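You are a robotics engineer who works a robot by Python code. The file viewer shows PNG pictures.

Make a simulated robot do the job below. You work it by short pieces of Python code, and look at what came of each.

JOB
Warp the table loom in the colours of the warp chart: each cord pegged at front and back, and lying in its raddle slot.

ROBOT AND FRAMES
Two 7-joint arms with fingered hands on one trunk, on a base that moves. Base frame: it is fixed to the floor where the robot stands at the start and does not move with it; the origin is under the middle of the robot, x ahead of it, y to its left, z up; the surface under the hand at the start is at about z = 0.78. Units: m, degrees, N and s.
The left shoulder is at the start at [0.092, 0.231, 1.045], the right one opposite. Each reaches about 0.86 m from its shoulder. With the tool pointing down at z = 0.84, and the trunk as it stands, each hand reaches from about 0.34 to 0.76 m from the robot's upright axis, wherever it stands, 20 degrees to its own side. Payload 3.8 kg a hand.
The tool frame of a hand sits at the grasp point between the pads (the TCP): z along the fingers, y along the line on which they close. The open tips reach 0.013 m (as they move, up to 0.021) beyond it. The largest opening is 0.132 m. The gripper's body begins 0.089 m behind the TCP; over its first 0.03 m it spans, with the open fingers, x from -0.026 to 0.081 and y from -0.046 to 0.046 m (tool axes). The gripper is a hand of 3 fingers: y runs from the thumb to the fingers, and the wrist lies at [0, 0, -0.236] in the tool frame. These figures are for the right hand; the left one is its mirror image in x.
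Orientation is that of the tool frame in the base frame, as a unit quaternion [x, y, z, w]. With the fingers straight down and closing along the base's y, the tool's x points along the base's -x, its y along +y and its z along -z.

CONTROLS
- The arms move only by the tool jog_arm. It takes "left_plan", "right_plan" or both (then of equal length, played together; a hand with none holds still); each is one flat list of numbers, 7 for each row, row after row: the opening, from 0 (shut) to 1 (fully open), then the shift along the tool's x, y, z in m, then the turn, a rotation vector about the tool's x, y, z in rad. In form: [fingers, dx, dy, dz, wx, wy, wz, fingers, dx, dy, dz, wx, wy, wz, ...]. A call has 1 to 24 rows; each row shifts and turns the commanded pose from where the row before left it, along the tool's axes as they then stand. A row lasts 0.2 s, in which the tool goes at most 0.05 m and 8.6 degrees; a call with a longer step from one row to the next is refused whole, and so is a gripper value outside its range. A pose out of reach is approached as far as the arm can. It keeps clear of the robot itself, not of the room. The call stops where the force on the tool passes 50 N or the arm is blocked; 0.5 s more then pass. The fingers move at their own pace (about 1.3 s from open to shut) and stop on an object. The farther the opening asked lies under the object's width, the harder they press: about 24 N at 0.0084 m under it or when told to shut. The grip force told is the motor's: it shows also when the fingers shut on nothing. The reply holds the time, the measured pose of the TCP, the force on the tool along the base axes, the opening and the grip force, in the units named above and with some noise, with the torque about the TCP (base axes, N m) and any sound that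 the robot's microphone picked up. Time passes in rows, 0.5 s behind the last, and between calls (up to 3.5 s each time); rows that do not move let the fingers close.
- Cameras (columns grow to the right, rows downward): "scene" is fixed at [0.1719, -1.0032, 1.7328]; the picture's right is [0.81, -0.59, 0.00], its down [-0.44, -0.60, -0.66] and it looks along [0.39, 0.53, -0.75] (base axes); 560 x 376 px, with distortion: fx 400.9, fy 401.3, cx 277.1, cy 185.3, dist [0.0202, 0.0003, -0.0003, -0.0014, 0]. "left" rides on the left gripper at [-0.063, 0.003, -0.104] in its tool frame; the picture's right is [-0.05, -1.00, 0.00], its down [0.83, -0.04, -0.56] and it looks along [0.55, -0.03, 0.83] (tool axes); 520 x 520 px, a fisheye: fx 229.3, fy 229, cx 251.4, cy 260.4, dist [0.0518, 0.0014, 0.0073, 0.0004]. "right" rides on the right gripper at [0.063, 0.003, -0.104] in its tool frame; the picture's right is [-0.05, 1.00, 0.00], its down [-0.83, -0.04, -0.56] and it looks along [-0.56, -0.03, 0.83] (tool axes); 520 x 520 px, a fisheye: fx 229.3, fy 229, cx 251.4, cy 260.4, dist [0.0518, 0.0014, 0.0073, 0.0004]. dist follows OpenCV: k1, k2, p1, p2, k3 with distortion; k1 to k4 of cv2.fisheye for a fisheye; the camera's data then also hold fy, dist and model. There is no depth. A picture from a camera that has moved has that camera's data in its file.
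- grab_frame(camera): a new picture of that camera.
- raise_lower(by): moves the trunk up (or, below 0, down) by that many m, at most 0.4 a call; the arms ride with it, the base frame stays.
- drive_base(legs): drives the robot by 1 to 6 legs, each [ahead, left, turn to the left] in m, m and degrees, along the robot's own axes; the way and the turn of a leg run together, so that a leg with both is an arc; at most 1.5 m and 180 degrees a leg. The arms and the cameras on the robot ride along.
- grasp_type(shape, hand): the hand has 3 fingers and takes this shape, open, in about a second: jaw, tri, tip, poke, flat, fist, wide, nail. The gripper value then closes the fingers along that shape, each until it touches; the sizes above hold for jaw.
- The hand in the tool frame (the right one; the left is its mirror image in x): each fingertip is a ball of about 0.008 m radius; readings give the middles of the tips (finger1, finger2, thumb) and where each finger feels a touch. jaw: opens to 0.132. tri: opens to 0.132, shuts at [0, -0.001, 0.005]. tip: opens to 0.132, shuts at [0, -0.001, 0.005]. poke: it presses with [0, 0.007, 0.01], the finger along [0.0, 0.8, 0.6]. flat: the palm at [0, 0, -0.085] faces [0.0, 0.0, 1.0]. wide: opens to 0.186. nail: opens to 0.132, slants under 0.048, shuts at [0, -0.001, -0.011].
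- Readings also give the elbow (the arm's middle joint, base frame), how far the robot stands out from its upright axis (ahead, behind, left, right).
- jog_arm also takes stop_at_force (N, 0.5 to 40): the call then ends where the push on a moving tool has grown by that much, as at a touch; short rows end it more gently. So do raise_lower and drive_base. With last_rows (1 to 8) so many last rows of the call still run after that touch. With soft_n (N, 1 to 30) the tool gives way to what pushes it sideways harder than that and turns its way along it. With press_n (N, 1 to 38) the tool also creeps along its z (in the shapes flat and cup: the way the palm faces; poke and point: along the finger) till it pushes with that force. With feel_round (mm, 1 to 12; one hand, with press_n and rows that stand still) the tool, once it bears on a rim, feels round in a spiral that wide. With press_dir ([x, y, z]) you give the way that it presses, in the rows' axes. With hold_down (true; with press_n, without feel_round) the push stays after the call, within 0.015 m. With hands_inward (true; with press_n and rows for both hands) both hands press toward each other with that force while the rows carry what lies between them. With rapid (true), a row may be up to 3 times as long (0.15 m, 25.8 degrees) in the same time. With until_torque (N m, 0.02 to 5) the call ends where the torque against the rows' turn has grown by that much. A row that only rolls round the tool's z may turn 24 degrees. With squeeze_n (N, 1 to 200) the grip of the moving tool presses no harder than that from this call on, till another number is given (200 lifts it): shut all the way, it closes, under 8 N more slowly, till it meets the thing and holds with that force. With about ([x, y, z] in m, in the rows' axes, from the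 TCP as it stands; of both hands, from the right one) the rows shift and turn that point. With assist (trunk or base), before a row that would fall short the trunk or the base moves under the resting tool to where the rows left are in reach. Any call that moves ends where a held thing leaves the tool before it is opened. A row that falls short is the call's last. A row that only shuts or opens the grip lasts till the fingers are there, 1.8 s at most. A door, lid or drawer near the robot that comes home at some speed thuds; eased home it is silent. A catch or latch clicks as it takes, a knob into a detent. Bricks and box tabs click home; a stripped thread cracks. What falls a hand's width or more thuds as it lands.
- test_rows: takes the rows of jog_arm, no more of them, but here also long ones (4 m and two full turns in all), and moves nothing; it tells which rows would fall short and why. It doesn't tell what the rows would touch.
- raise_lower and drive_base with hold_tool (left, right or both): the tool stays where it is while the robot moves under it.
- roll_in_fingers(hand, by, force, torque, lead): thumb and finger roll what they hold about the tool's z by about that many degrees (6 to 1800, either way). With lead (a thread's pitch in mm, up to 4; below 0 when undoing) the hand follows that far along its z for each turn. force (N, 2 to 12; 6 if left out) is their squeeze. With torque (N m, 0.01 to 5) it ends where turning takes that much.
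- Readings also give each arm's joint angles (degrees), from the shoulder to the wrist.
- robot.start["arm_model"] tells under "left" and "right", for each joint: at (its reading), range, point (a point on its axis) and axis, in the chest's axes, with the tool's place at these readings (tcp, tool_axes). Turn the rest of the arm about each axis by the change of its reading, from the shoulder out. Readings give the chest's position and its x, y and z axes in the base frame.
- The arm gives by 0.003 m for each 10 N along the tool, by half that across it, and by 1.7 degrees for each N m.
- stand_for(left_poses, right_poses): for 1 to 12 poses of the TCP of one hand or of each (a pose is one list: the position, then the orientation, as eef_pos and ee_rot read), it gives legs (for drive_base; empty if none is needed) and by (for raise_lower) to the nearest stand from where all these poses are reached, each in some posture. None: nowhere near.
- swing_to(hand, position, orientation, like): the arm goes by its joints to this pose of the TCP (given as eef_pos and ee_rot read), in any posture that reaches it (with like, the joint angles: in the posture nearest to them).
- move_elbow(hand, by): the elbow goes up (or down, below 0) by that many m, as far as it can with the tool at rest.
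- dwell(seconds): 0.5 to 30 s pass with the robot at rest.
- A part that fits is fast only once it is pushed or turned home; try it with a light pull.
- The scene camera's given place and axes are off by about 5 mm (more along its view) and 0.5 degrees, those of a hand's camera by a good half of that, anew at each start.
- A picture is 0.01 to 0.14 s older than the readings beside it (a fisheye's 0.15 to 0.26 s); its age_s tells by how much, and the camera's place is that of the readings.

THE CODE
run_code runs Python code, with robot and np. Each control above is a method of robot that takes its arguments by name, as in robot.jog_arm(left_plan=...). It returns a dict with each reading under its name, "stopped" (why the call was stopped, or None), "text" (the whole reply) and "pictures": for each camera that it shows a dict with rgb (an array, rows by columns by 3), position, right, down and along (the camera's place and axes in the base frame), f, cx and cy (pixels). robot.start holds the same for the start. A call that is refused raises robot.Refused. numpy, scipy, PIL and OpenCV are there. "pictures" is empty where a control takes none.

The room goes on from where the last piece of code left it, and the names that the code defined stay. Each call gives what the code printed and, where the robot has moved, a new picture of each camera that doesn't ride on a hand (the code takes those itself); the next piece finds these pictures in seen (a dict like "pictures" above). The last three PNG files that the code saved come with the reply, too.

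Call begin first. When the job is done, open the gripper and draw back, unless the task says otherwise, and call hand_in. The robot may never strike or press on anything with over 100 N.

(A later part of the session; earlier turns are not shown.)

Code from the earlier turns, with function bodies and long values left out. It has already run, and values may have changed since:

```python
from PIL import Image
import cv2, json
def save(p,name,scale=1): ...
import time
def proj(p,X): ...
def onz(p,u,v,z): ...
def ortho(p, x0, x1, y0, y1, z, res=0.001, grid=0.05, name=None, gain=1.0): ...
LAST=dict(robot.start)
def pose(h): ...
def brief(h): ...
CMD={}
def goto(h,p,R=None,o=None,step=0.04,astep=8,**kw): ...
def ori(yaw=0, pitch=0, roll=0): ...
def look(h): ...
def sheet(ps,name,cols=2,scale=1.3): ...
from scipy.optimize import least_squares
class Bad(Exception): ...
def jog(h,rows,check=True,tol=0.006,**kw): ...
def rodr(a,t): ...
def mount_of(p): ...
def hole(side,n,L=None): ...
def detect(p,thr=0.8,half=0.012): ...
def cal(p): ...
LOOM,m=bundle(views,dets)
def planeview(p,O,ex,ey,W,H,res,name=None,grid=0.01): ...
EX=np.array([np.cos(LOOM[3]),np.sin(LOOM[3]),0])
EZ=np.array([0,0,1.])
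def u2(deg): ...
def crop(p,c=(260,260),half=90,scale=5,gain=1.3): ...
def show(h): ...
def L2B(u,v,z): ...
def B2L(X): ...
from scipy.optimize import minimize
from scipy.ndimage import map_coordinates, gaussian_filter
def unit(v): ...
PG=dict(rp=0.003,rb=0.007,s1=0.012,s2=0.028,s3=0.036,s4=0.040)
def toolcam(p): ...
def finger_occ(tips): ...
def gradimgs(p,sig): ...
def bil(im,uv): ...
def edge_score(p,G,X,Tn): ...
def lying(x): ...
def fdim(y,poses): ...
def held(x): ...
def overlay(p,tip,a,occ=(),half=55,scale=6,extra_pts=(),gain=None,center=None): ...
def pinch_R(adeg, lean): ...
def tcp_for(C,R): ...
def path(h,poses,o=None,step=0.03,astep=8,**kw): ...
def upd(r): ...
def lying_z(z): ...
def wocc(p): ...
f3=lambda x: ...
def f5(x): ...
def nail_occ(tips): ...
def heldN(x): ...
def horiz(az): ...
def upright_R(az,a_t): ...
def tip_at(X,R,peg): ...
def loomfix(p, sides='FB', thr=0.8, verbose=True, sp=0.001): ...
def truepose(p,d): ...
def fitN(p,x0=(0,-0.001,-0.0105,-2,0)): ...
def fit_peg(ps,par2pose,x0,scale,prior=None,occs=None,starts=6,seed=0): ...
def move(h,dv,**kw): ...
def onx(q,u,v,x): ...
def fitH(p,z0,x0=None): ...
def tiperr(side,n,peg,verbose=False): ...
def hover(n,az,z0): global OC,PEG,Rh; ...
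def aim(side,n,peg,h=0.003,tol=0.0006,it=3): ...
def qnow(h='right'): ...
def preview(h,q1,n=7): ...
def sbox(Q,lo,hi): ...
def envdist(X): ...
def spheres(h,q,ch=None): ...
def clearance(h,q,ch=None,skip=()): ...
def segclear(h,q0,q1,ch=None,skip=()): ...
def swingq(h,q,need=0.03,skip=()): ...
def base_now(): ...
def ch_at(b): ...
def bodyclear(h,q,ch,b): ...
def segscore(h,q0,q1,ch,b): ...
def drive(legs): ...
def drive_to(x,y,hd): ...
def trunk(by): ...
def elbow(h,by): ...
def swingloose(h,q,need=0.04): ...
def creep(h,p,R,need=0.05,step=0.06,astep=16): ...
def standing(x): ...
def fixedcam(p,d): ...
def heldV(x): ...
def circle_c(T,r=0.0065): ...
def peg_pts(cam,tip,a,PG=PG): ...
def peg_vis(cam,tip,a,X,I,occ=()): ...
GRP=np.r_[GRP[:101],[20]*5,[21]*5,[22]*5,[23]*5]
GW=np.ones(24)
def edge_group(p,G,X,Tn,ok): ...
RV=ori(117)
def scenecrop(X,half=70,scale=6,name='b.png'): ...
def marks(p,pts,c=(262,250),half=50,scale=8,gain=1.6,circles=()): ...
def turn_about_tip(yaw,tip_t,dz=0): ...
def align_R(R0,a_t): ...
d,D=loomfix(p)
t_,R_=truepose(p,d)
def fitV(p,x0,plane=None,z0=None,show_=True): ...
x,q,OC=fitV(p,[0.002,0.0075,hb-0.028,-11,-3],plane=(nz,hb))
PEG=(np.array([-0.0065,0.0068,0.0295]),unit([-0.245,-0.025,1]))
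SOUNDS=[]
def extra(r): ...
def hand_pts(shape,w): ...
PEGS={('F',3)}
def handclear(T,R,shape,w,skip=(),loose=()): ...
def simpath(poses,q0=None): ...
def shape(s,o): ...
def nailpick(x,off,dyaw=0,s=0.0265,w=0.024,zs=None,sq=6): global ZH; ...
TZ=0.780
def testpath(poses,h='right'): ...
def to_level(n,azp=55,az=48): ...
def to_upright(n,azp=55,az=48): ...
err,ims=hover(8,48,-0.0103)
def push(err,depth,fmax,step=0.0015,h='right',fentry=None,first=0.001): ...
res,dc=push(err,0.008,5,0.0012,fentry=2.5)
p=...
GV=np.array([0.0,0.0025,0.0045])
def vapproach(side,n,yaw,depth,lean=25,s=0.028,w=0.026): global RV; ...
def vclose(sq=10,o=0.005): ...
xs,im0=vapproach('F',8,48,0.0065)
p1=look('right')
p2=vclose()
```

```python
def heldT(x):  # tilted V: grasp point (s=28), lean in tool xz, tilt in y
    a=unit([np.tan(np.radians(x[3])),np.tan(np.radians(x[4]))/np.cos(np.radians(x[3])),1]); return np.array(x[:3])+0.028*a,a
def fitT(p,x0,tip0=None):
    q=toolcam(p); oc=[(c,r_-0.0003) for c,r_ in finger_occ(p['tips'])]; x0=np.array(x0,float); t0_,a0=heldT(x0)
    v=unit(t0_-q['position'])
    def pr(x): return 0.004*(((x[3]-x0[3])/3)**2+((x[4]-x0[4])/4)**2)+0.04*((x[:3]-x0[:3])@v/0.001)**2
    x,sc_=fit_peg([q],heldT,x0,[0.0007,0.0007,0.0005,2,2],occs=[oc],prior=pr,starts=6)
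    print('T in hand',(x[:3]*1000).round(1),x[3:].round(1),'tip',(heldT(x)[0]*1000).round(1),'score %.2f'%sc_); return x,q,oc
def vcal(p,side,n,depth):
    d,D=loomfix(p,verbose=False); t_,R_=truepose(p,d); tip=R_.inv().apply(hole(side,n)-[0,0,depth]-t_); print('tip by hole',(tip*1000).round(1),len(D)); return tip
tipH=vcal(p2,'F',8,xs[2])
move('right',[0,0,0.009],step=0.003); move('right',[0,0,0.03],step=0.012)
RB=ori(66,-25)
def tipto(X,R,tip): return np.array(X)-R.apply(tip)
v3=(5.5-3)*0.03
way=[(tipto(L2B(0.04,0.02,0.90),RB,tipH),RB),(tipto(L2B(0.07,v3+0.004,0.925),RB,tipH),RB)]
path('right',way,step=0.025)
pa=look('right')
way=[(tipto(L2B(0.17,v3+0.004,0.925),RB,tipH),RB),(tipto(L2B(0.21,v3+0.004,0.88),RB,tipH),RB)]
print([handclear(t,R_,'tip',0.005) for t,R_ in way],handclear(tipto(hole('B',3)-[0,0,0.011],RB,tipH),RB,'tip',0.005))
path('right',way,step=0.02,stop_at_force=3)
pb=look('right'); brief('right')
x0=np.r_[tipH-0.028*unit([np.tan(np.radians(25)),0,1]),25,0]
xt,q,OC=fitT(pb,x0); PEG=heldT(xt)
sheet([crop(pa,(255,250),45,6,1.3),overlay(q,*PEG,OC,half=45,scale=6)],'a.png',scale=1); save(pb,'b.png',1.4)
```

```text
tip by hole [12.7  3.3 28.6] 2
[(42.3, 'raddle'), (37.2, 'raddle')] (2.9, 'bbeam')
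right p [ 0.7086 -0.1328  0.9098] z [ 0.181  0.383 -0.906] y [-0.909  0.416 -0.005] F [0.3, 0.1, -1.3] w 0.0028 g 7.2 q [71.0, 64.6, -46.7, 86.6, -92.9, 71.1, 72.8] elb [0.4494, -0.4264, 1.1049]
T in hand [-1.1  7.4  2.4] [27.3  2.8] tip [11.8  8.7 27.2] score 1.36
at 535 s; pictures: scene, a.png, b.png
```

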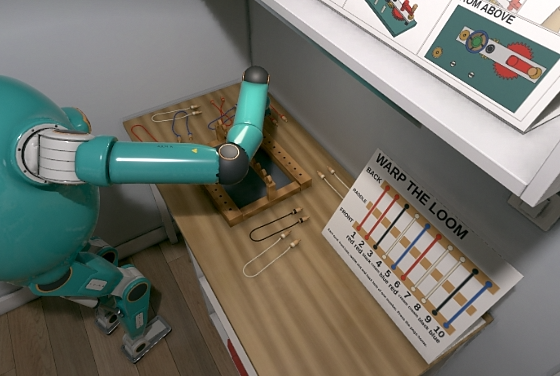

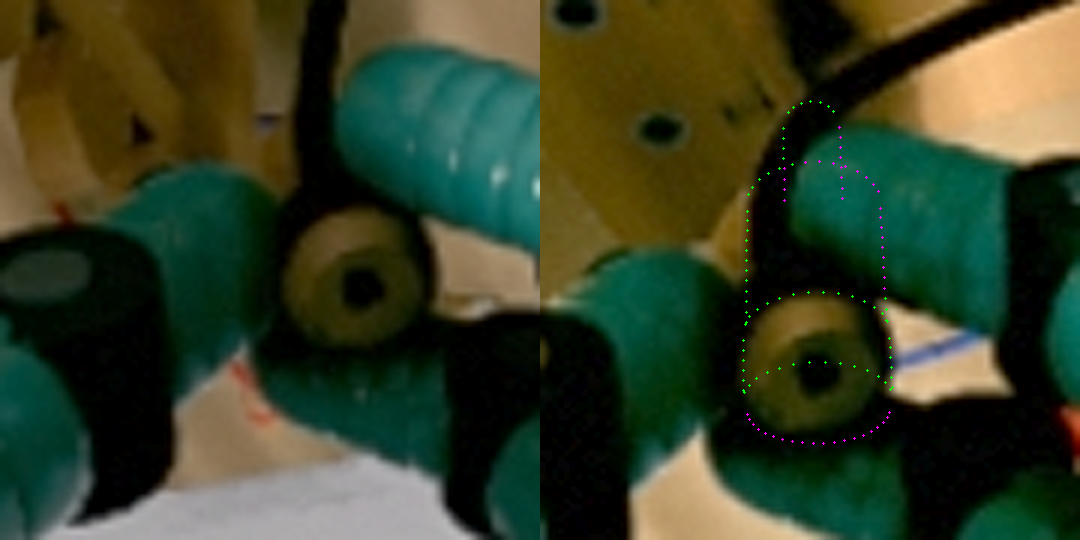

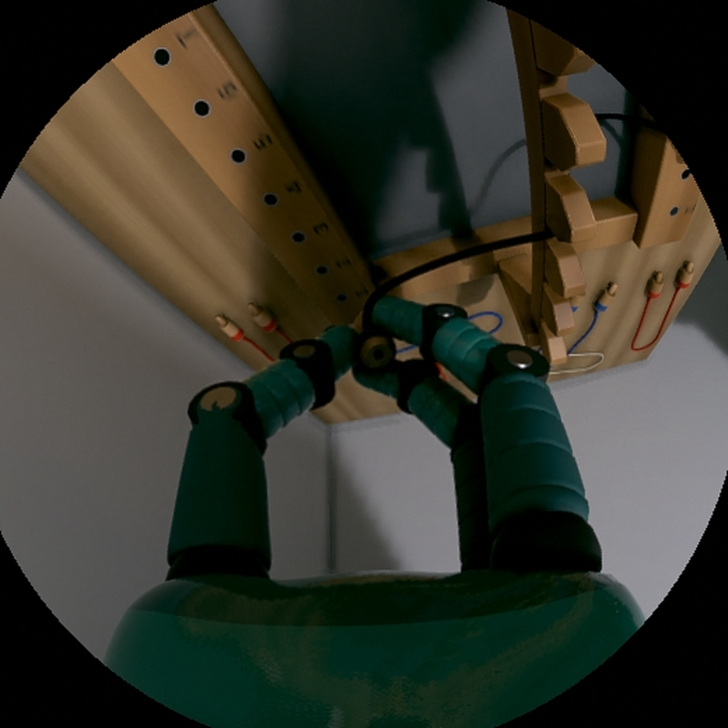

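```python
PG['rb']=0.0067
R1=align_R(ori(80),unit([-0.2,-0.1,1])); tip1=np.array([-0.005,0.004,0.029])
goto('right',tipto(L2B(0.20,v3,0.865),R1,tip1),R1,step=0.015); brief('right')
p=look('right'); show('right')
x,q,OC=fitV(p,[0.0,0.006,0.002,-12,-6])
sheet([crop(p,(262,250),32,10,2.0),overlay(q,*heldV(x),OC,half=32,scale=10)],'a.png',scale=1)
```

```text
right p [ 0.7038 -0.1364  0.8938] z [-0.134 -0.171 -0.976] y [-0.977  0.187  0.101] F [0.1, 0.5, 0.3] w 0.0023 g 9.3 q [91.6, 42.6, -64.9, 53.8, -98.6, 102.1, 54.4] elb [0.5023, -0.2835, 1.1305]
{'eef_pos': [0.7038, -0.1366, 0.8934], 'contact_force': [0.2, 0.5, 0.7], 'wrist_torque': [0.02, -0.03, 0.0], 'width': 0.0022, 'grip_force': 8.5, 'fingertips': [[0.0118, 0.013, 0.0067], [-0.0123, 0.0045, 0.0022], [0.0, -0.0072, 0.0026]], 'mean force': [0.15, 0.13, -0.35], 'touch': [[0.0066, 0.0106, 0.0052], [-0.0063, 0.0057, 0.002], [0.0, -0.0012, 0.0043]]}
code18:14: RuntimeWarning: invalid value encountered in sqrt
  c=r/d; s_=np.sqrt(1-c*c)
V in hand [-4.4  7.9  5.3] [-28.9   2.7] tip [-17.9   9.   29.8] score 1.79
at 537 s; pictures: scene, a.png
```

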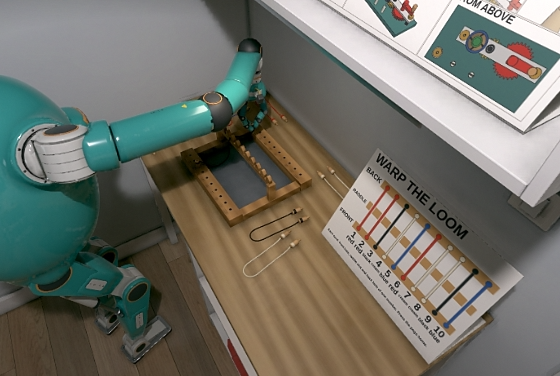

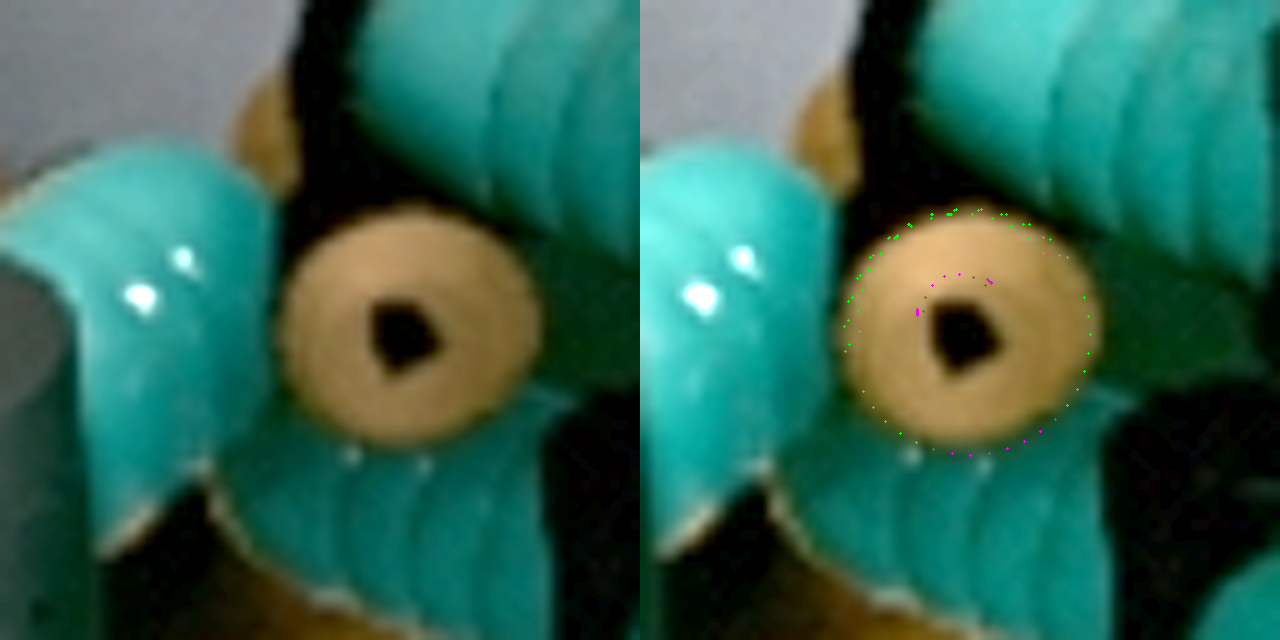

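```python
def cpx(u,v,c=(262,250),half=32,scale=10): return np.array([(u+0.5)/scale-0.5+c[0]-half,(v+0.5)/scale-0.5+c[1]-half])
def manualV(p,top,arc,touch=None,plane=None,x0=(0,0.005,0.003,-5,-3)):
    q=toolcam(p); cam=q['position']
    def res(x):
        tip,a=heldV(x); r=list((proj(q,tip-0.035*a)-top)/0.3)
        e1=unit(np.cross(a,[0,1,0])); e2=np.cross(a,e1); t=np.linspace(0,2*np.pi,360)[:,None]
        ring=proj(q,tip-PG['s1']*a+0.0066*(np.cos(t)*e1+np.sin(t)*e2))
        r+=[np.linalg.norm(ring-s,axis=1).min()/0.4 for s in arc]
        if touch is not None:
            for c in touch:
                if c is not None: d=np.array(c)-tip; r.append((np.linalg.norm(d-(d@a)*a)-0.0065)/0.0008)
        if plane is not None: r.append((tip@plane[0]+plane[1])/0.0005)
        r+=[(x[3]-x0[3])/15,(x[4]-x0[4])/15]
        return np.array(r)
    s=least_squares(res,x0,x_scale=[0.001]*3+[2,2],diff_step=None,method='trf',jac='3-point'); x=s.x
    s2=minimize(lambda y:(res(y*[0.001,0.001,0.001,2,2])**2).sum(),x/[0.001,0.001,0.001,2,2],method='Nelder-Mead',options=dict(initial_simplex=x/[0.001,0.001,0.001,2,2]+np.vstack([np.zeros(5),0.5*np.eye(5)]),maxfev=1500)); x=s2.x*[0.001,0.001,0.001,2,2]
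    print('manual',(x[:3]*1000).round(1),x[3:].round(1),'tip',(heldV(x)[0]*1000).round(1),res(x).round(1)); return x
top=cpx(410,328); arc=[cpx(234,150),cpx(246,108),cpx(282,72)]; tch=LAST['right_touch']; pm=p
x=manualV(p,top,arc,tch); PEG=heldV(x)
R1=align_R(ori(80),PEG[1])
goto('right',tipto(hole('B',3)+0.011*EX+[0,0,0.008],R1,PEG[0]),R1,step=0.012,stop_at_force=3)
r=move('right',[0,0,-0.016],step=0.002,stop_at_force=1.0)
p=look('right'); d,D=loomfix(p); t_,R_=truepose(p,d); pl=(R_.inv().apply(EZ),t_[2]-LOOM[2]); print(pl,LAST['right_mean force'])
move('right',[0,0,0.004])
x=manualV(pm,top,arc,tch,pl); PEG=heldV(x)
sheet([crop(p,(262,250),32,10,2.0),overlay(toolcam(pm),*PEG,half=32,scale=10)],'a.png',scale=1); save(p,'b.png',1.4)
```

```text
manual [0.8 6.6 3.1] [-3.5 -6.5] tip [-0.9  3.4 30.9] [-0.1  0.1  0.2  0.2  0.2  0.9  0.9  1.4  0.1 -0.2]
Traceback (most recent call last):
  File "code84", line 22, in <module>
    goto('right',tipto(hole('B',3)+0.011*EX+[0,0,0.008],R1,PEG[0]),R1,step=0.012,stop_at_force=3)
    ~~~~^^^^^^^^^^^^^^^^^^^^^^^^^^^^^^^^^^^^^^^^^^^^^^^^^^^^^^^^^^^^^^^^^^^^^^^^^^^^^^^^^^^^^^^^^
  File "code5", line 30, in goto
    return jog(h,rows_between(p0,R0,np.array(p,float),R,o,o,step,astep),**kw)
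  File "code6", line 11, in jog
    if 'every row is in reach' not in t: raise Bad('test: '+t)
                                         ^^^^^^^^^^^^^^^^^^^^^
Bad: test: right hand would fall short: row 6 (row 6: the arm is stretched; short by 0.008 m and 1.0 degrees; the last pose is in reach with the trunk moved by -0.05 m; with assist the robot looks for a place from which the rows are in reach)
right fingertips at the last pose, as now bent (base frame): [[0.748, -0.149, 0.856], [0.761, -0.127, 0.856], [0.77, -0.141, 0.856]]
at 537 s; pictures: scene
```

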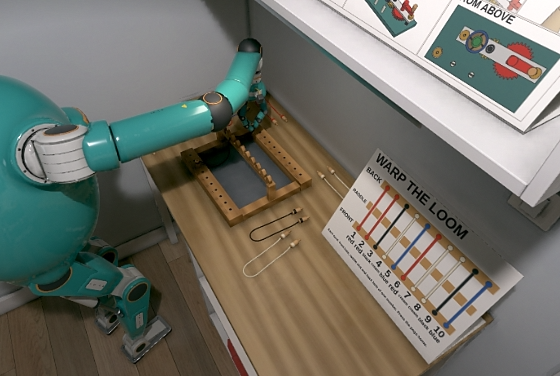

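```python
def shift(dx,dy=0):
    b=base_now(); d=rodr(EZ,-np.radians(b[2]))@np.array([dx,dy,0])
    r=upd(robot.drive_base(legs=[[float(d[0]),float(d[1]),0.0]],hold_tool='right')); ex=extra(r)
    if ex: print(ex)
    CMD['left']=pose('left'); CMD['right']=pose('right'); print('base',LAST['robot x, y, heading'],clearance('left',qnow('left')))
    if r['stopped']: raise Bad(r['stopped'])
shift(0.05); brief('right')
goto('right',tipto(hole('B',3)+0.011*EX+[0,0,0.008],R1,PEG[0]),R1,step=0.012,stop_at_force=3)
r=move('right',[0,0,-0.016],step=0.002,stop_at_force=1.0)
p=look('right'); d,D=loomfix(p,sp=0.003); t_,R_=truepose(p,d); pl=(R_.inv().apply(EZ),t_[2]-LOOM[2]); print(pl,LAST['right_mean force'])
move('right',[0,0,0.004])
x=manualV(pm,top,arc,tch,pl); PEG=heldV(x)
sheet([crop(p,(262,250),32,10,2.0),overlay(toolcam(pm),*PEG,half=32,scale=10)],'a.png',scale=1); save(p,'b.png',1.4)
```

```text
base [0.1188, -0.0497, 14.6] (0.071, 'lwall/knuckle')
right p [ 0.7024 -0.1361  0.8943] z [-0.13  -0.17  -0.977] y [-0.978  0.187  0.097] F [0.3, -0.6, 0.3] w 0.0022 g 9.2 q [87.3, 49.7, -63.1, 73.9, -96.1, 103.2, 66.9] elb [0.5451, -0.3275, 1.1272]
holes ['B4', 'B5', 'B6', 'B7'] d mm [ 0.  -0.8 -0. ] deg [ 0.01 -0.    0.05] rms px 0.09
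(array([ 0.0653,  0.1175, -0.9909]), np.float64(0.029075645265318806)) [0.33, 0.01, 0.32]
manual [1.4 6.5 2.1] [-4.  -6.5] tip [-0.6  3.4 29.8] [-0.1  0.2  0.4  0.2  0.2  0.6  1.5  1.3 -0.3  0.1 -0.2]
at 545 s; pictures: scene, a.png, b.png
```

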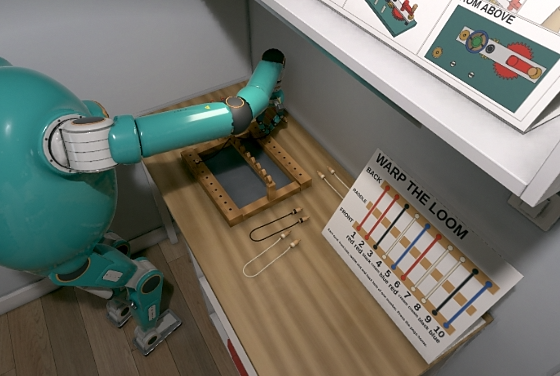

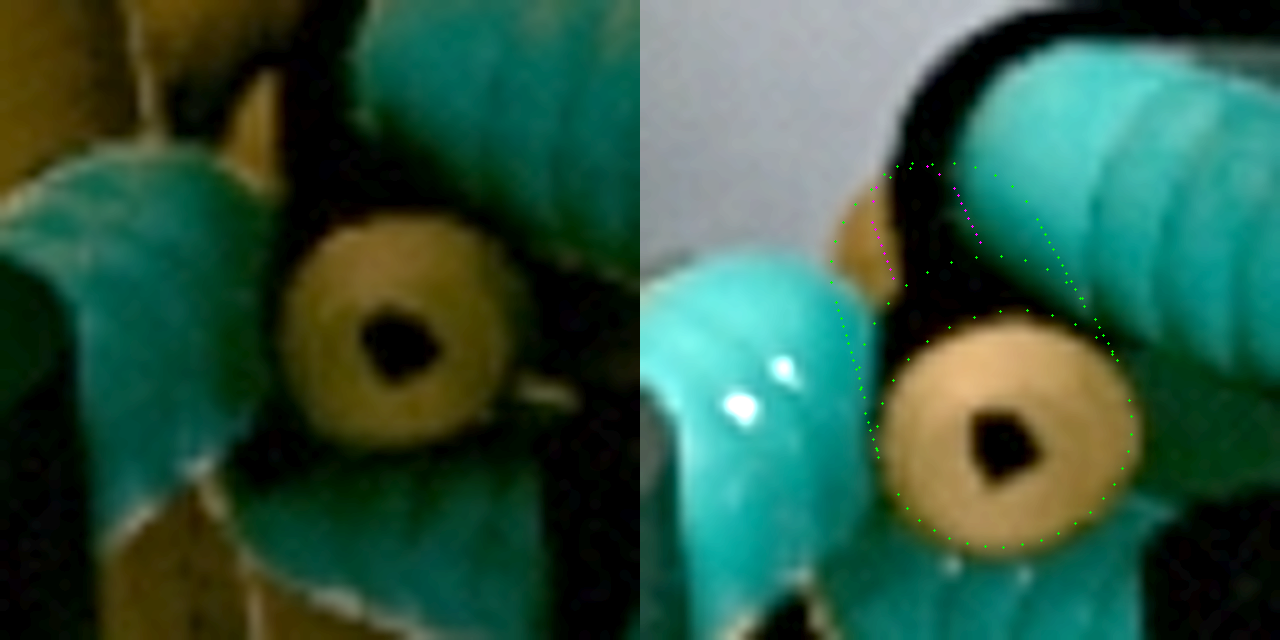

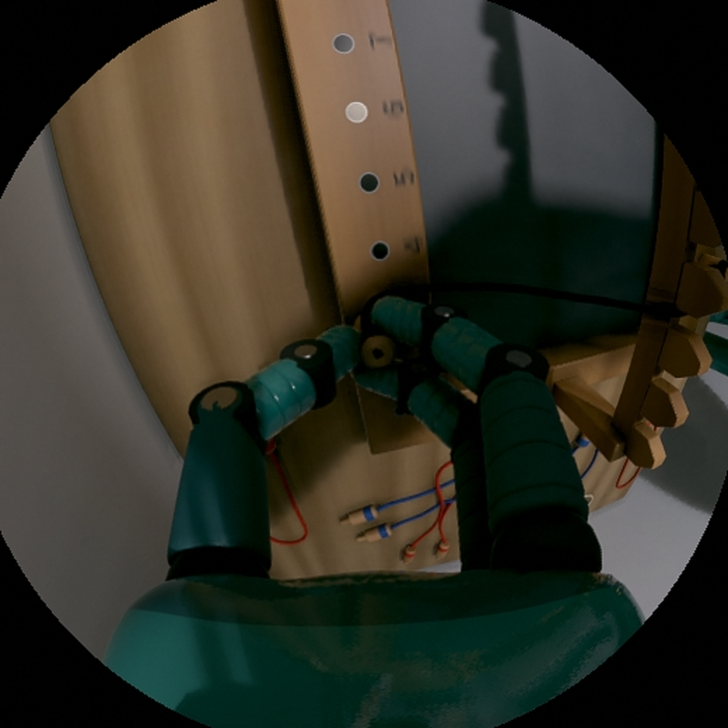

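```python
def insert(side,n,peg,offs=None,fmax=13):
    offs=offs or [(0,0)]+[(0.0019*np.cos(t),0.0019*np.sin(t)) for t in np.radians([0,120,240,60,180,300])]
    err,p=aim(side,n,peg,h=0.0025,tol=0.0005)
    base=CMD['right'][0]-err; n0=len(SOUNDS)
    for ox,oy in offs:
        P0=base+[ox,oy,0]; goto('right',P0+[0,0,0.002],step=0.004); log=[]; ok=True
        for dep in (0.0007,0.0017,0.0027,0.0037):
            goto('right',P0-[0,0,dep],step=0.003,stop_at_force=2.5); upd(robot.dwell(seconds=0.5)); F=LAST['right_mean force']; log.append('%.1f:%s'%(dep*1000,np.round(F,1).tolist()))
            if F[2]>(1.9 if dep<0.003 else 2.7): ok=False; break
        print((round(ox*1000,1),round(oy*1000,1)),' '.join(log))
        if ok: break
        goto('right',P0+[0,0,0.002],step=0.004)
    if not ok: return 'not entered',p
    log=[]; res='limit'
    for dep in np.arange(0.006,0.0201,0.002):
        goto('right',P0-[0,0,dep],step=0.003,stop_at_force=12); upd(robot.dwell(seconds=0.5)); F=LAST['right_mean force']; log.append('%.0f:%s'%(dep*1000,np.round(F,1).tolist()))
        if any('snap' in s for s in SOUNDS[n0:]): res='snap'; break
        if F[2]>fmax: res='force'; break
    print(res,' '.join(log)); return res,p
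PEG=(np.array([-0.0006,0.0027,0.0298]),unit([-0.07,-0.13,1]))
move('right',-0.011*EX)
res,p0=insert('B',3,PEG)
p=look('right'); sheet([crop(p_,(262,250),50,6,2.0) for p_ in (p0,p)],'a.png',scale=1)
```

```text
tip-hole mm [ 1.4 -0.6  4.4] axis [ 0.013  0.003 -1.   ] ['B1', 'B4', 'B5', 'B6', 'B7']
tip-hole mm [0.3 0.5 2. ] axis [ 0.012  0.002 -1.   ] ['B1', 'B4', 'B5', 'B6', 'B7']
tip-hole mm [-0.4 -0.1  2.1] axis [ 0.015  0.005 -1.   ] ['B1', 'B4', 'B5', 'B6', 'B7']
(0, 0) 0.7:[-0.3, -0.0, 0.1] 1.7:[0.8, 0.4, 0.2] 2.7:[0.5, 0.3, 1.4] 3.7:[0.3, 0.0, 1.3]
heard: snap
snap 6:[0.3, -0.1, 2.0] 8:[0.8, -0.4, 3.3] 10:[0.7, -0.3, 4.6] 12:[0.4, -0.2, 6.1] 14:[0.6, -0.4, 4.5]
at 559 s; pictures: scene, a.png
```

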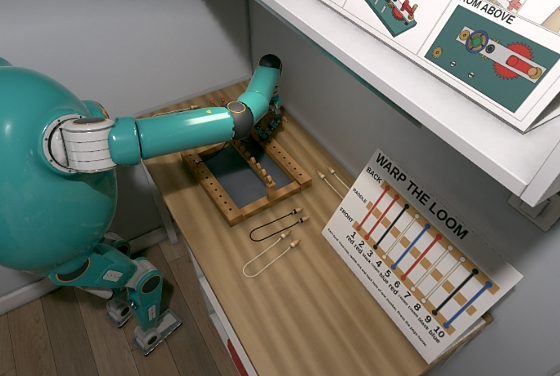

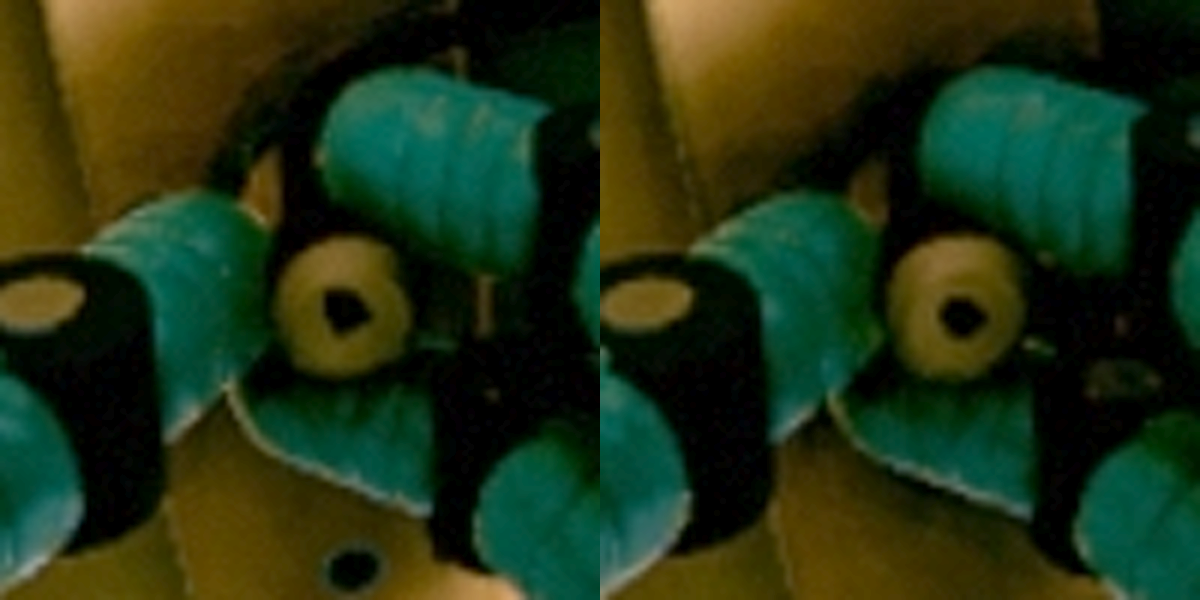

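```python
def release(up=0.05,o=0.17):
    move('right',[0,0,0.001]); jog('right',[[o,0,0,0,0,0,0]]*3); move('right',[0,0,0.02],step=0.008); move('right',[0,0,up],step=0.02)
release(0.07); PEGS.add(('B',3))
goto('right',L2B(0.125,0.03,0.935),ori(87,-30),o=0.8); p0=look('right')
goto('right',L2B(0.13,0.20,0.95),ori(87,-10),o=1.0); brief('right'); p1=cal(look('right'))
sheet([p0,p1],'a.png',scale=1.4)
ortho(p1,0.38,0.92,-0.12,0.30,TZ+0.003,res=0.0005,grid=0.05,name='b.png',gain=1.4)
```

```text
right p [ 0.6287 -0.0086  0.9499] z [ 0.012  0.173 -0.985] y [-0.999  0.053 -0.002] F [0.0, -1.0, -0.3] w 0.1315 g 0.1 q [87.0, 50.3, -55.3, 98.5, -93.7, 90.9, 82.6] elb [0.545, -0.3322, 1.128]
at 567 s; pictures: scene, a.png, b.png
```

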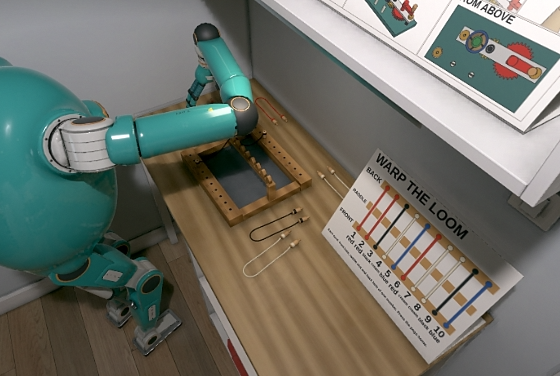

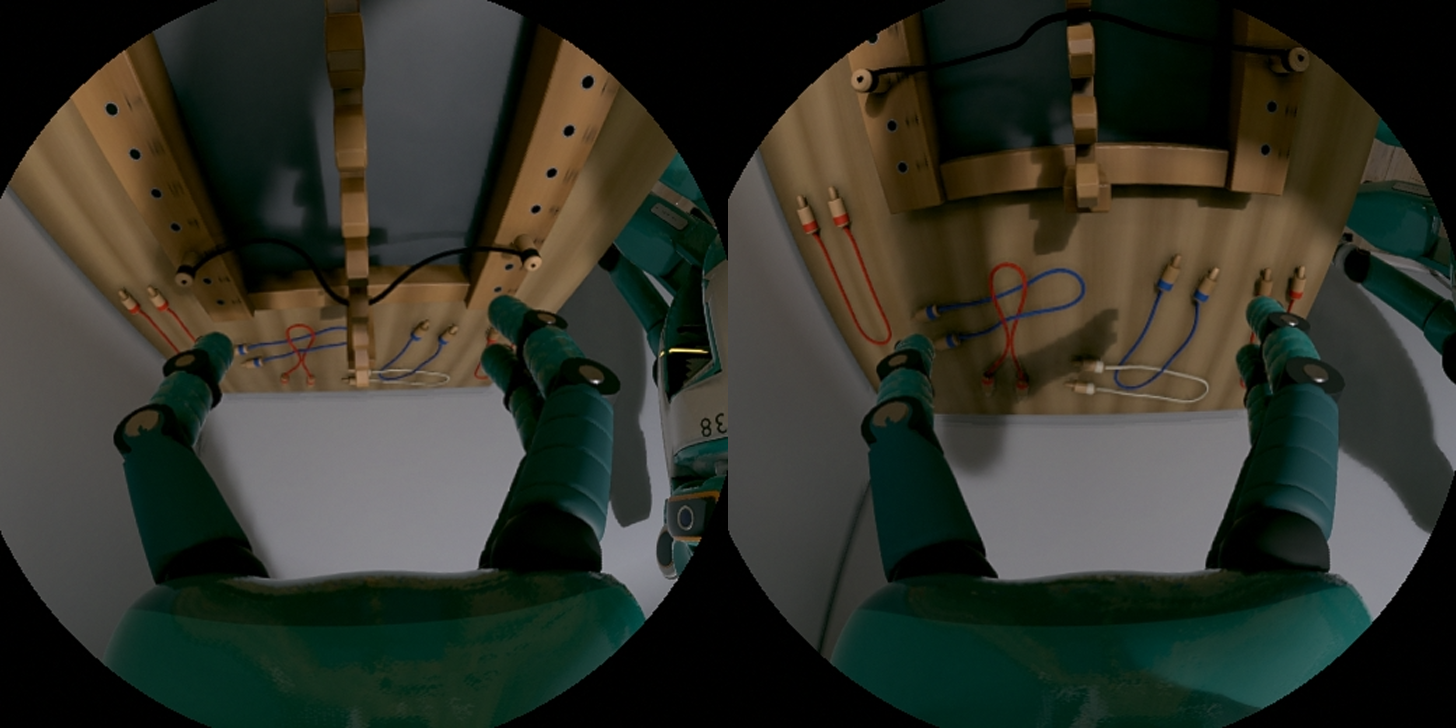

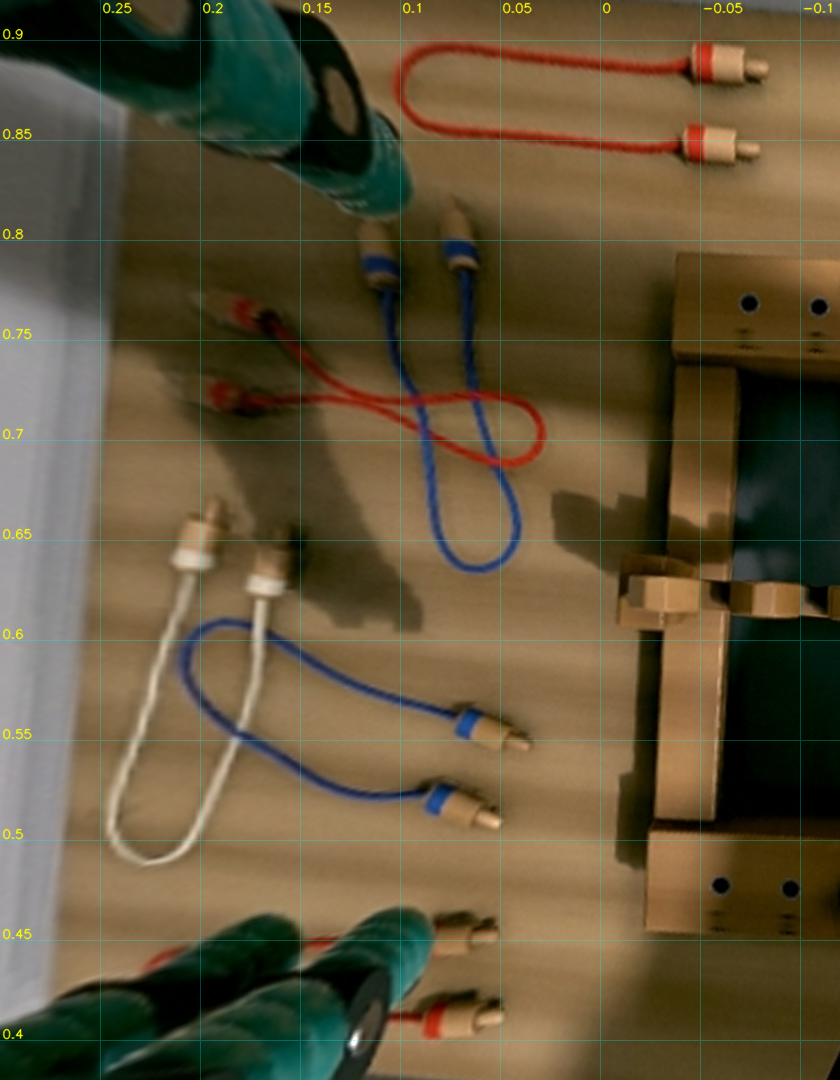

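```python
def yawnow():
    R0=CMD['right'][1]; y=R0.apply([0,1,0]); y0=np.degrees(np.arctan2(y[1],y[0]))-90
    ref=152-LAST['right_joint angles'][6]
    return y0+360*np.round((ref-y0)/360)
def travel(pts,yaw=None,o=None,step=0.04,**kw):
    # upright hand through the points, yaw spread over the way
    pts=[np.array(p,float) for p in (pts if np.ndim(pts)==2 else [pts])]
    y0=yawnow(); yaw=y0 if yaw is None else yaw
    P_=[CMD['right'][0]]+pts; L=np.r_[0,np.cumsum([np.linalg.norm(b-a)+1e-6 for a,b in zip(P_[:-1],P_[1:])])]; L/=L[-1]
    ss=np.unique(np.r_[L,np.linspace(0,1,int(abs(yaw-y0)/80)+2)])[1:]
    poses=[(np.array([np.interp(s,L,[p[k] for p in P_]) for k in range(3)]),ori(y0+s*(yaw-y0))) for s in ss]
    return path('right',poses,o=o,step=step,**kw)
def normyaw(y): return (y+25)%360-25
def findpeg(g,z=0.838,scale=(0.002,0.002,5),zs=None):
    c=np.array([g[0],g[1],0])+0.006*u2(g[2])
    travel([c[0],c[1],max(z,CMD['right'][0][2])],normyaw(g[2])); travel([c[0],c[1],z])
    p=cal(look('right')); f=lying if zs is None else lying_z(zs)
    x,sc_=fit_peg([p],f,g,scale,starts=8); off=0.5*(CMD['right'][0]-p['tcp'][0])
    print('peg',x.round(4),'score %.2f'%sc_); return x,off,overlay(p,*f(x),half=45,scale=5)
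def tippick(x,off,w=0.021,s=0.0235,sq=5):
    tip,a=lying(x); R=ori(x[2]); T=tip-s*a+R.apply([0,0.0006,0])+off
    goto('right',[T[0],T[1],TZ+0.035],R,o=w/0.132,step=0.02)
    goto('right',[T[0],T[1],TZ+0.010],R,step=0.003,stop_at_force=1.8)
    z=pose('right')[0][2]; print('touch at %.4f'%z)
    if z>TZ+0.0172: raise Bad('early touch')
    jog('right',[[0.01,0,0,0,0,0,0]]*4,squeeze_n=sq)
    move('right',[0,0,0.006],step=0.003); print(LAST['right_fingertips'],LAST.get('right_touch'),LAST['right_grip_force'])
def tipput(w=0.022):
    p=CMD['right'][0]; goto('right',[p[0],p[1],TZ+0.0135],step=0.003,stop_at_force=1.8)
    jog('right',[[w/0.132,0,0,0,0,0,0]]*3); move('right',[0,0,0.05],step=0.012)
shape('tip',0.16)
travel([0.50,0.0,0.93],170); shift(-0.045)
x,off,im=findpeg([0.411,0.070,268]); Image.fromarray(im).save('a.png'); brief('right')
```

```text
base [0.0727, -0.0471, 14.7] (0.077, 'lwall/knuckle')
peg [  0.4155   0.0805 263.4963] score 1.18
right p [0.4103 0.063  0.8399] z [ 0.004  0.004 -1.   ] y [ 0.999 -0.034  0.004] F [0.2, 0.6, -0.3] w 0.0215 g 0.1 q [88.1, 30.1, -74.4, 110.5, -104.4, 89.8, -65.4] elb [0.4989, -0.2233, 1.0856]
at 579 s; pictures: scene, a.png
```

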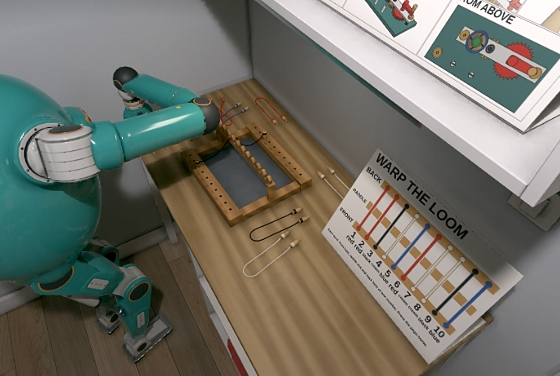

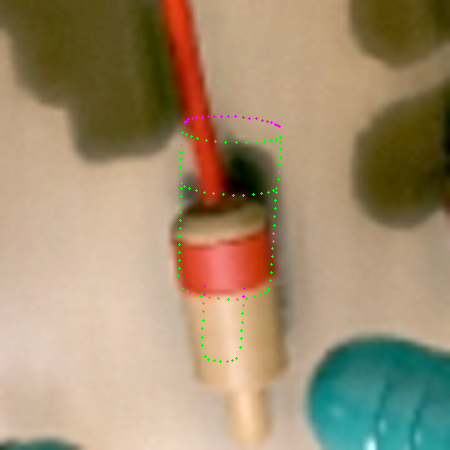

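```python
def coarse(p,f,g,rad=22,dh=25,k=3):
    G=gradimgs(p,1.2); out=[]; sh=np.stack(np.meshgrid(np.arange(-rad,rad+0.1,1.3),np.arange(-rad,rad+0.1,1.3)),-1).reshape(-1,2)
    M=np.eye(24)[GRP]
    for hd in g[2]+np.arange(-dh,dh+0.1,5):
        tip,a=f([g[0],g[1],hd]); X,Tn,I=peg_pts(p['position'],tip,a); ok=peg_vis(p['position'],tip,a,X,I)
        uv=proj(p,X); t=proj(p,X+1e-4*Tn)-uv; t/=np.linalg.norm(t,axis=1)[:,None]
        U=(uv[None]+sh[:,None]).astype(np.float32)
        gg=(cv2.remap(G[0],U[...,0],U[...,1],cv2.INTER_LINEAR)*(-t[None,:,1:2])+cv2.remap(G[1],U[...,0],U[...,1],cv2.INTER_LINEAR)*t[None,:,0:1])*ok[None,:,None]
        cnt=ok@M; m=np.einsum('spc,pg->sgc',gg,M)/np.maximum(cnt,1)[None,:,None]
        s=(np.log(1+np.linalg.norm(m,axis=2)/0.08)*cnt*GW).sum(1)/(cnt*GW).sum()*0.5
        i=s.argmax(); c=tip-0.02*a; C=onz(p,*(proj(p,c)+sh[i]),c[2]); out.append((s[i],[C[0],C[1],hd]))
    return [o[1] for o in sorted(out,key=lambda o:-o[0])[:k]]
def fitlying(p,g,f=None,rad=22,dh=25):
    f=f or lying
    return max([fit_peg([p],f,c,[0.0006,0.0006,2],starts=1) for c in coarse(p,f,g,rad,dh)],key=lambda r:r[1])
def findpeg(g,z=0.838,zs=None,dh=25,yaw=None):
    c=np.array([g[0],g[1],0])+0.010*u2(g[2]); yaw=normyaw(g[2]) if yaw is None else yaw
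    travel([c[0],c[1],max(z,CMD['right'][0][2])],yaw); travel([c[0],c[1],z])
    p=cal(look('right')); f=lying if zs is None else lying_z(zs)
    x,sc_=fitlying(p,g,f,dh=dh); off=0.5*(CMD['right'][0]-p['tcp'][0])
    print('peg',x.round(4),'score %.2f'%sc_); im=overlay(p,*f(x),half=45,scale=5)
    if sc_<1.3: Image.fromarray(im).save('c.png'); raise Bad('poor fit')
    return x,off,im
t0=time.time(); x,off,im=findpeg([0.411,0.070,268]); Image.fromarray(im).save('a.png'); print(time.time()-t0)
```

```text
peg [  0.4153   0.078  280.5985] score 1.15
Traceback (most recent call last):
  File "code89", line 25, in <module>
    t0=time.time(); x,off,im=findpeg([0.411,0.070,268]); Image.fromarray(im).save('a.png'); print(time.time()-t0)
                             ~~~~~~~^^^^^^^^^^^^^^^^^^^
  File "code89", line 23, in findpeg
    if sc_<1.3: Image.fromarray(im).save('c.png'); raise Bad('poor fit')
                                                   ^^^^^^^^^^^^^^^^^^^^^
Bad: poor fit
at 581 s; pictures: scene, c.png
```

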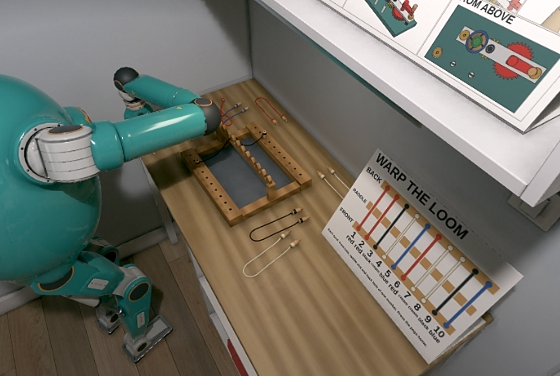

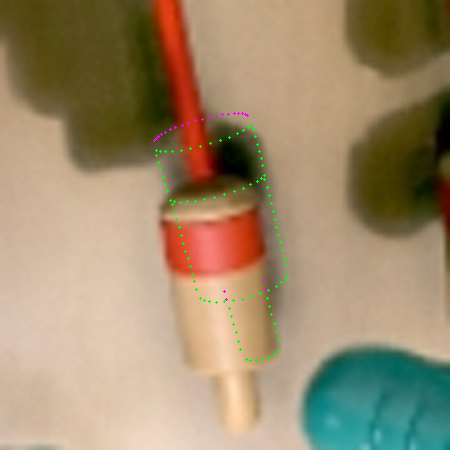

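```python
def colfeat(p,col):
    f=gaussian_filter(p['rgb'].astype(np.float32),(0.7,0.7,0))+6; L=np.log(f)
    return {'red':(L[...,0]-L[...,1])/0.6,'blue':(L[...,2]-L[...,0])/1.0,'black':-L.mean(2)/1.0,'cream':(L[...,2]-0.6*L[...,0])/0.25}[col].astype(np.float32)
def interior(cam,tip,a):
    v=cam-(tip-0.02*a); e1=unit(v-(v@a)*a); e2=np.cross(a,e1)
    mk=lambda ss:np.array([tip-s*a+0.0066*(np.cos(t)*e1+np.sin(t)*e2) for s in ss for t in (-0.6,0,0.6)])
    return mk((0.0282,0.0303,0.0324)),mk((0.014,0.019,0.0245))
def coarse(p,f,g,col,rad=24,dh=25,k=3):
    G=gradimgs(p,1.2); CF=colfeat(p,col); out=[]; sh=np.stack(np.meshgrid(np.arange(-rad,rad+0.1,1.0),np.arange(-rad,rad+0.1,1.0)),-1).reshape(-1,2)
    M=np.eye(24)[GRP]
    def samp(im,uv):
        U=(uv[None]+sh[:,None]).astype(np.float32); return cv2.remap(im,U[...,0],U[...,1],cv2.INTER_LINEAR)
    for hd in g[2]+np.arange(-dh,dh+0.1,4):
        tip,a=f([g[0],g[1],hd]); X,Tn,I=peg_pts(p['position'],tip,a); ok=peg_vis(p['position'],tip,a,X,I)
        uv=proj(p,X); t=proj(p,X+1e-4*Tn)-uv; t/=np.linalg.norm(t,axis=1)[:,None]
        gg=(samp(G[0],uv)*(-t[None,:,1:2])+samp(G[1],uv)*t[None,:,0:1])*ok[None,:,None]
        cnt=ok@M; m=np.einsum('spc,pg->sgc',gg,M,optimize=True)/np.maximum(cnt,1)[None,:,None]
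        s=(np.log(1+np.linalg.norm(m,axis=2)/0.08)*cnt*GW).sum(1)/(cnt*GW).sum()*0.5
        Bd,Br=interior(p['position'],tip,a); cb=samp(CF,proj(p,Bd)); cr=samp(CF,proj(p,Br))
        s=s+0.6*np.clip(np.percentile(cb,20,axis=1)-np.percentile(cr,80,axis=1),-0.5,0.8)
        i=s.argmax(); c=tip-0.02*a; C=onz(p,*(proj(p,c)+sh[i]),c[2]); out.append((s[i],[C[0],C[1],hd]))
    out=sorted(out,key=lambda o:-o[0]); return [o[1] for o in out[:k]],out[0][0]
def fitlying(p,g,col,f=None,rad=24,dh=25):
    f=f or lying; cs,sc0=coarse(p,f,g,col,rad,dh,k=2)
    x,s=max([fit_peg([p],f,c,[0.0004,0.0004,1.5],starts=1) for c in cs],key=lambda r:r[1]); return x,s,sc0
def findpeg(g,col,z=0.838,zs=None,dh=25,yaw=None):
    c=np.array([g[0],g[1],0])+0.010*u2(g[2]); yaw=normyaw(g[2]) if yaw is None else yaw
    travel([c[0],c[1],max(z,CMD['right'][0][2])],yaw); travel([c[0],c[1],z])
    p=cal(look('right')); f=lying if zs is None else lying_z(zs)
    x,sc_,sc0=fitlying(p,g,col,f,dh=dh); off=0.5*(CMD['right'][0]-p['tcp'][0])
    print('peg',x.round(4),'score %.2f %.2f'%(sc_,sc0)); im=overlay(p,*f(x),half=45,scale=5)
    if sc0<1.3: Image.fromarray(im).save('c.png'); raise Bad('poor fit')
    return x,off,im
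t0=time.time(); x,off,im=findpeg([0.411,0.066,270],'red'); Image.fromarray(im).save('a.png'); print(time.time()-t0)
```

```text
peg [  0.4149   0.0655 276.0771] score 1.19 1.53
4.297865629196167
at 582 s; pictures: scene, a.png
```

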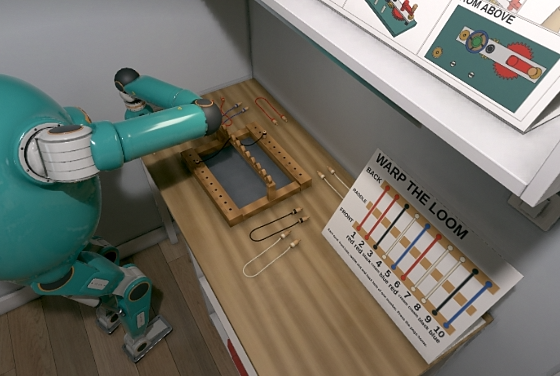

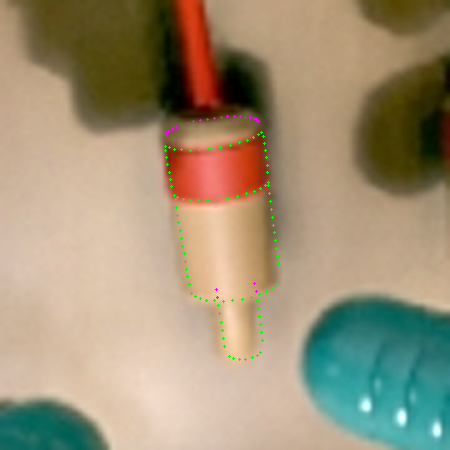

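```python
tippick(x,off)
travel([0.405,0.0,CMD['right'][0][2]],262,step=0.015)
tipput(); shape('nail',0.18)
x,off,im=findpeg([0.405,-0.004,262],'red',z=0.825); 
print(handclear(np.r_[x[:2]-0.0065*u2(x[2])[:2],TZ-0.003],ori(x[2]),'nail',0.024,loose=[((0.454,0.069),276)]))
Image.fromarray(im).save('a.png')
```

```text
touch at 0.7933
[[0.012, 0.0118, 0.0059], [-0.0115, 0.0119, 0.0053], [-0.0004, -0.0142, 0.0043]] [[0.0111, 0.0056, 0.0073], [-0.012, 0.0051, 0.0073], [-0.0002, -0.0082, 0.0062]] 4.6
peg [  0.4038  -0.0025 263.5297] score 1.24 1.60
(16.8, 'fbeam')
at 599 s; pictures: scene, a.png
```

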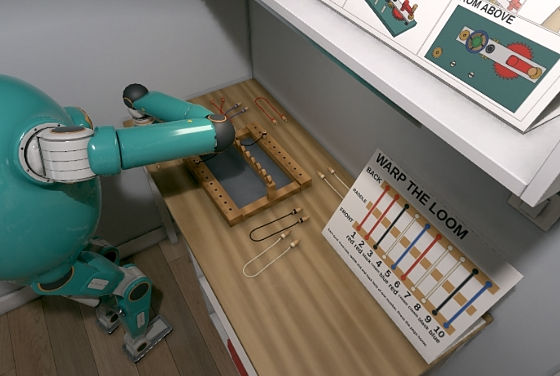

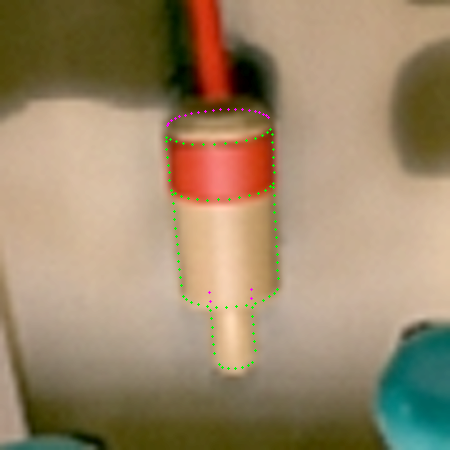

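```python
p=nailpick(x,off)
travel([[0.41,-0.05,0.86],[0.42,-0.16,0.88]],235,step=0.03); brief('right')
for n in (4,5):
  for azp in (40,48,56,65):
    U=hole('F',n)+[0,0,0.062]
    go=[(U,ori(azp+180)),(U,ori(azp+180,45)),(U,horiz(azp)),(U,horiz(48)),(U-[0,0,0.045],horiz(48))]
    print(n,azp,testpath(go+go[::-1][1:])[:110])
Image.fromarray(crop(p,(255,255),55,5,1.3)).save('a.png')
```

```text
touch at 0.7781 [[0.0121, 0.0174, -0.0029], [-0.0112, 0.0173, -0.0033], [-0.0003, -0.0215, -0.0023]]
[[0.0108, 0.0116, -0.0109], [-0.0117, 0.0115, -0.0113], [-0.0005, -0.0156, -0.0131]] [[0.0085, 0.0077, -0.0089], [-0.0112, 0.0059, -0.0089], [-0.0004, -0.0081, -0.0108]] 3.9
[[0.0108, 0.0116, -0.0109], [-0.0117, 0.0115, -0.0113], [0.0002, -0.0152, -0.0127]] [[0.008, 0.0071, -0.01], [-0.0106, 0.0049, -0.0101], [-0.0008, -0.0075, -0.0116]] 3.9 0.0089
right p [ 0.4198 -0.1604  0.8806] z [-0.     0.004 -1.   ] y [ 0.818 -0.575 -0.003] F [-0.2, 0.0, 0.1] w 0.0089 g 4.5 q [75.1, 73.9, -63.6, 141.7, -97.9, 86.1, -45.3] elb [0.4391, -0.4616, 1.1409]
4 40 right hand would fall short: row 2, 3, 4, 5, 6, 7, 8, 9 (row 2: joint 4 at its end (1 is at the shoulder); sho
4 48 right hand would fall short: row 2, 3, 8, 9 (row 2: joint 4 at its end (1 is at the shoulder); short by 0.0 m 
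4 56 every row is in reach
4 65 every row is in reach
5 40 right hand would fall short: row 2, 3, 4, 5, 6, 7, 8, 9 (row 2: joint 4 at its end (1 is at the shoulder); sho
5 48 right hand would fall short: row 2, 3, 8, 9 (row 2: joint 4 at its end (1 is at the shoulder); short by 0.002 
5 56 every row is in reach
5 65 every row is in reach
at 607 s; pictures: scene, a.png
```

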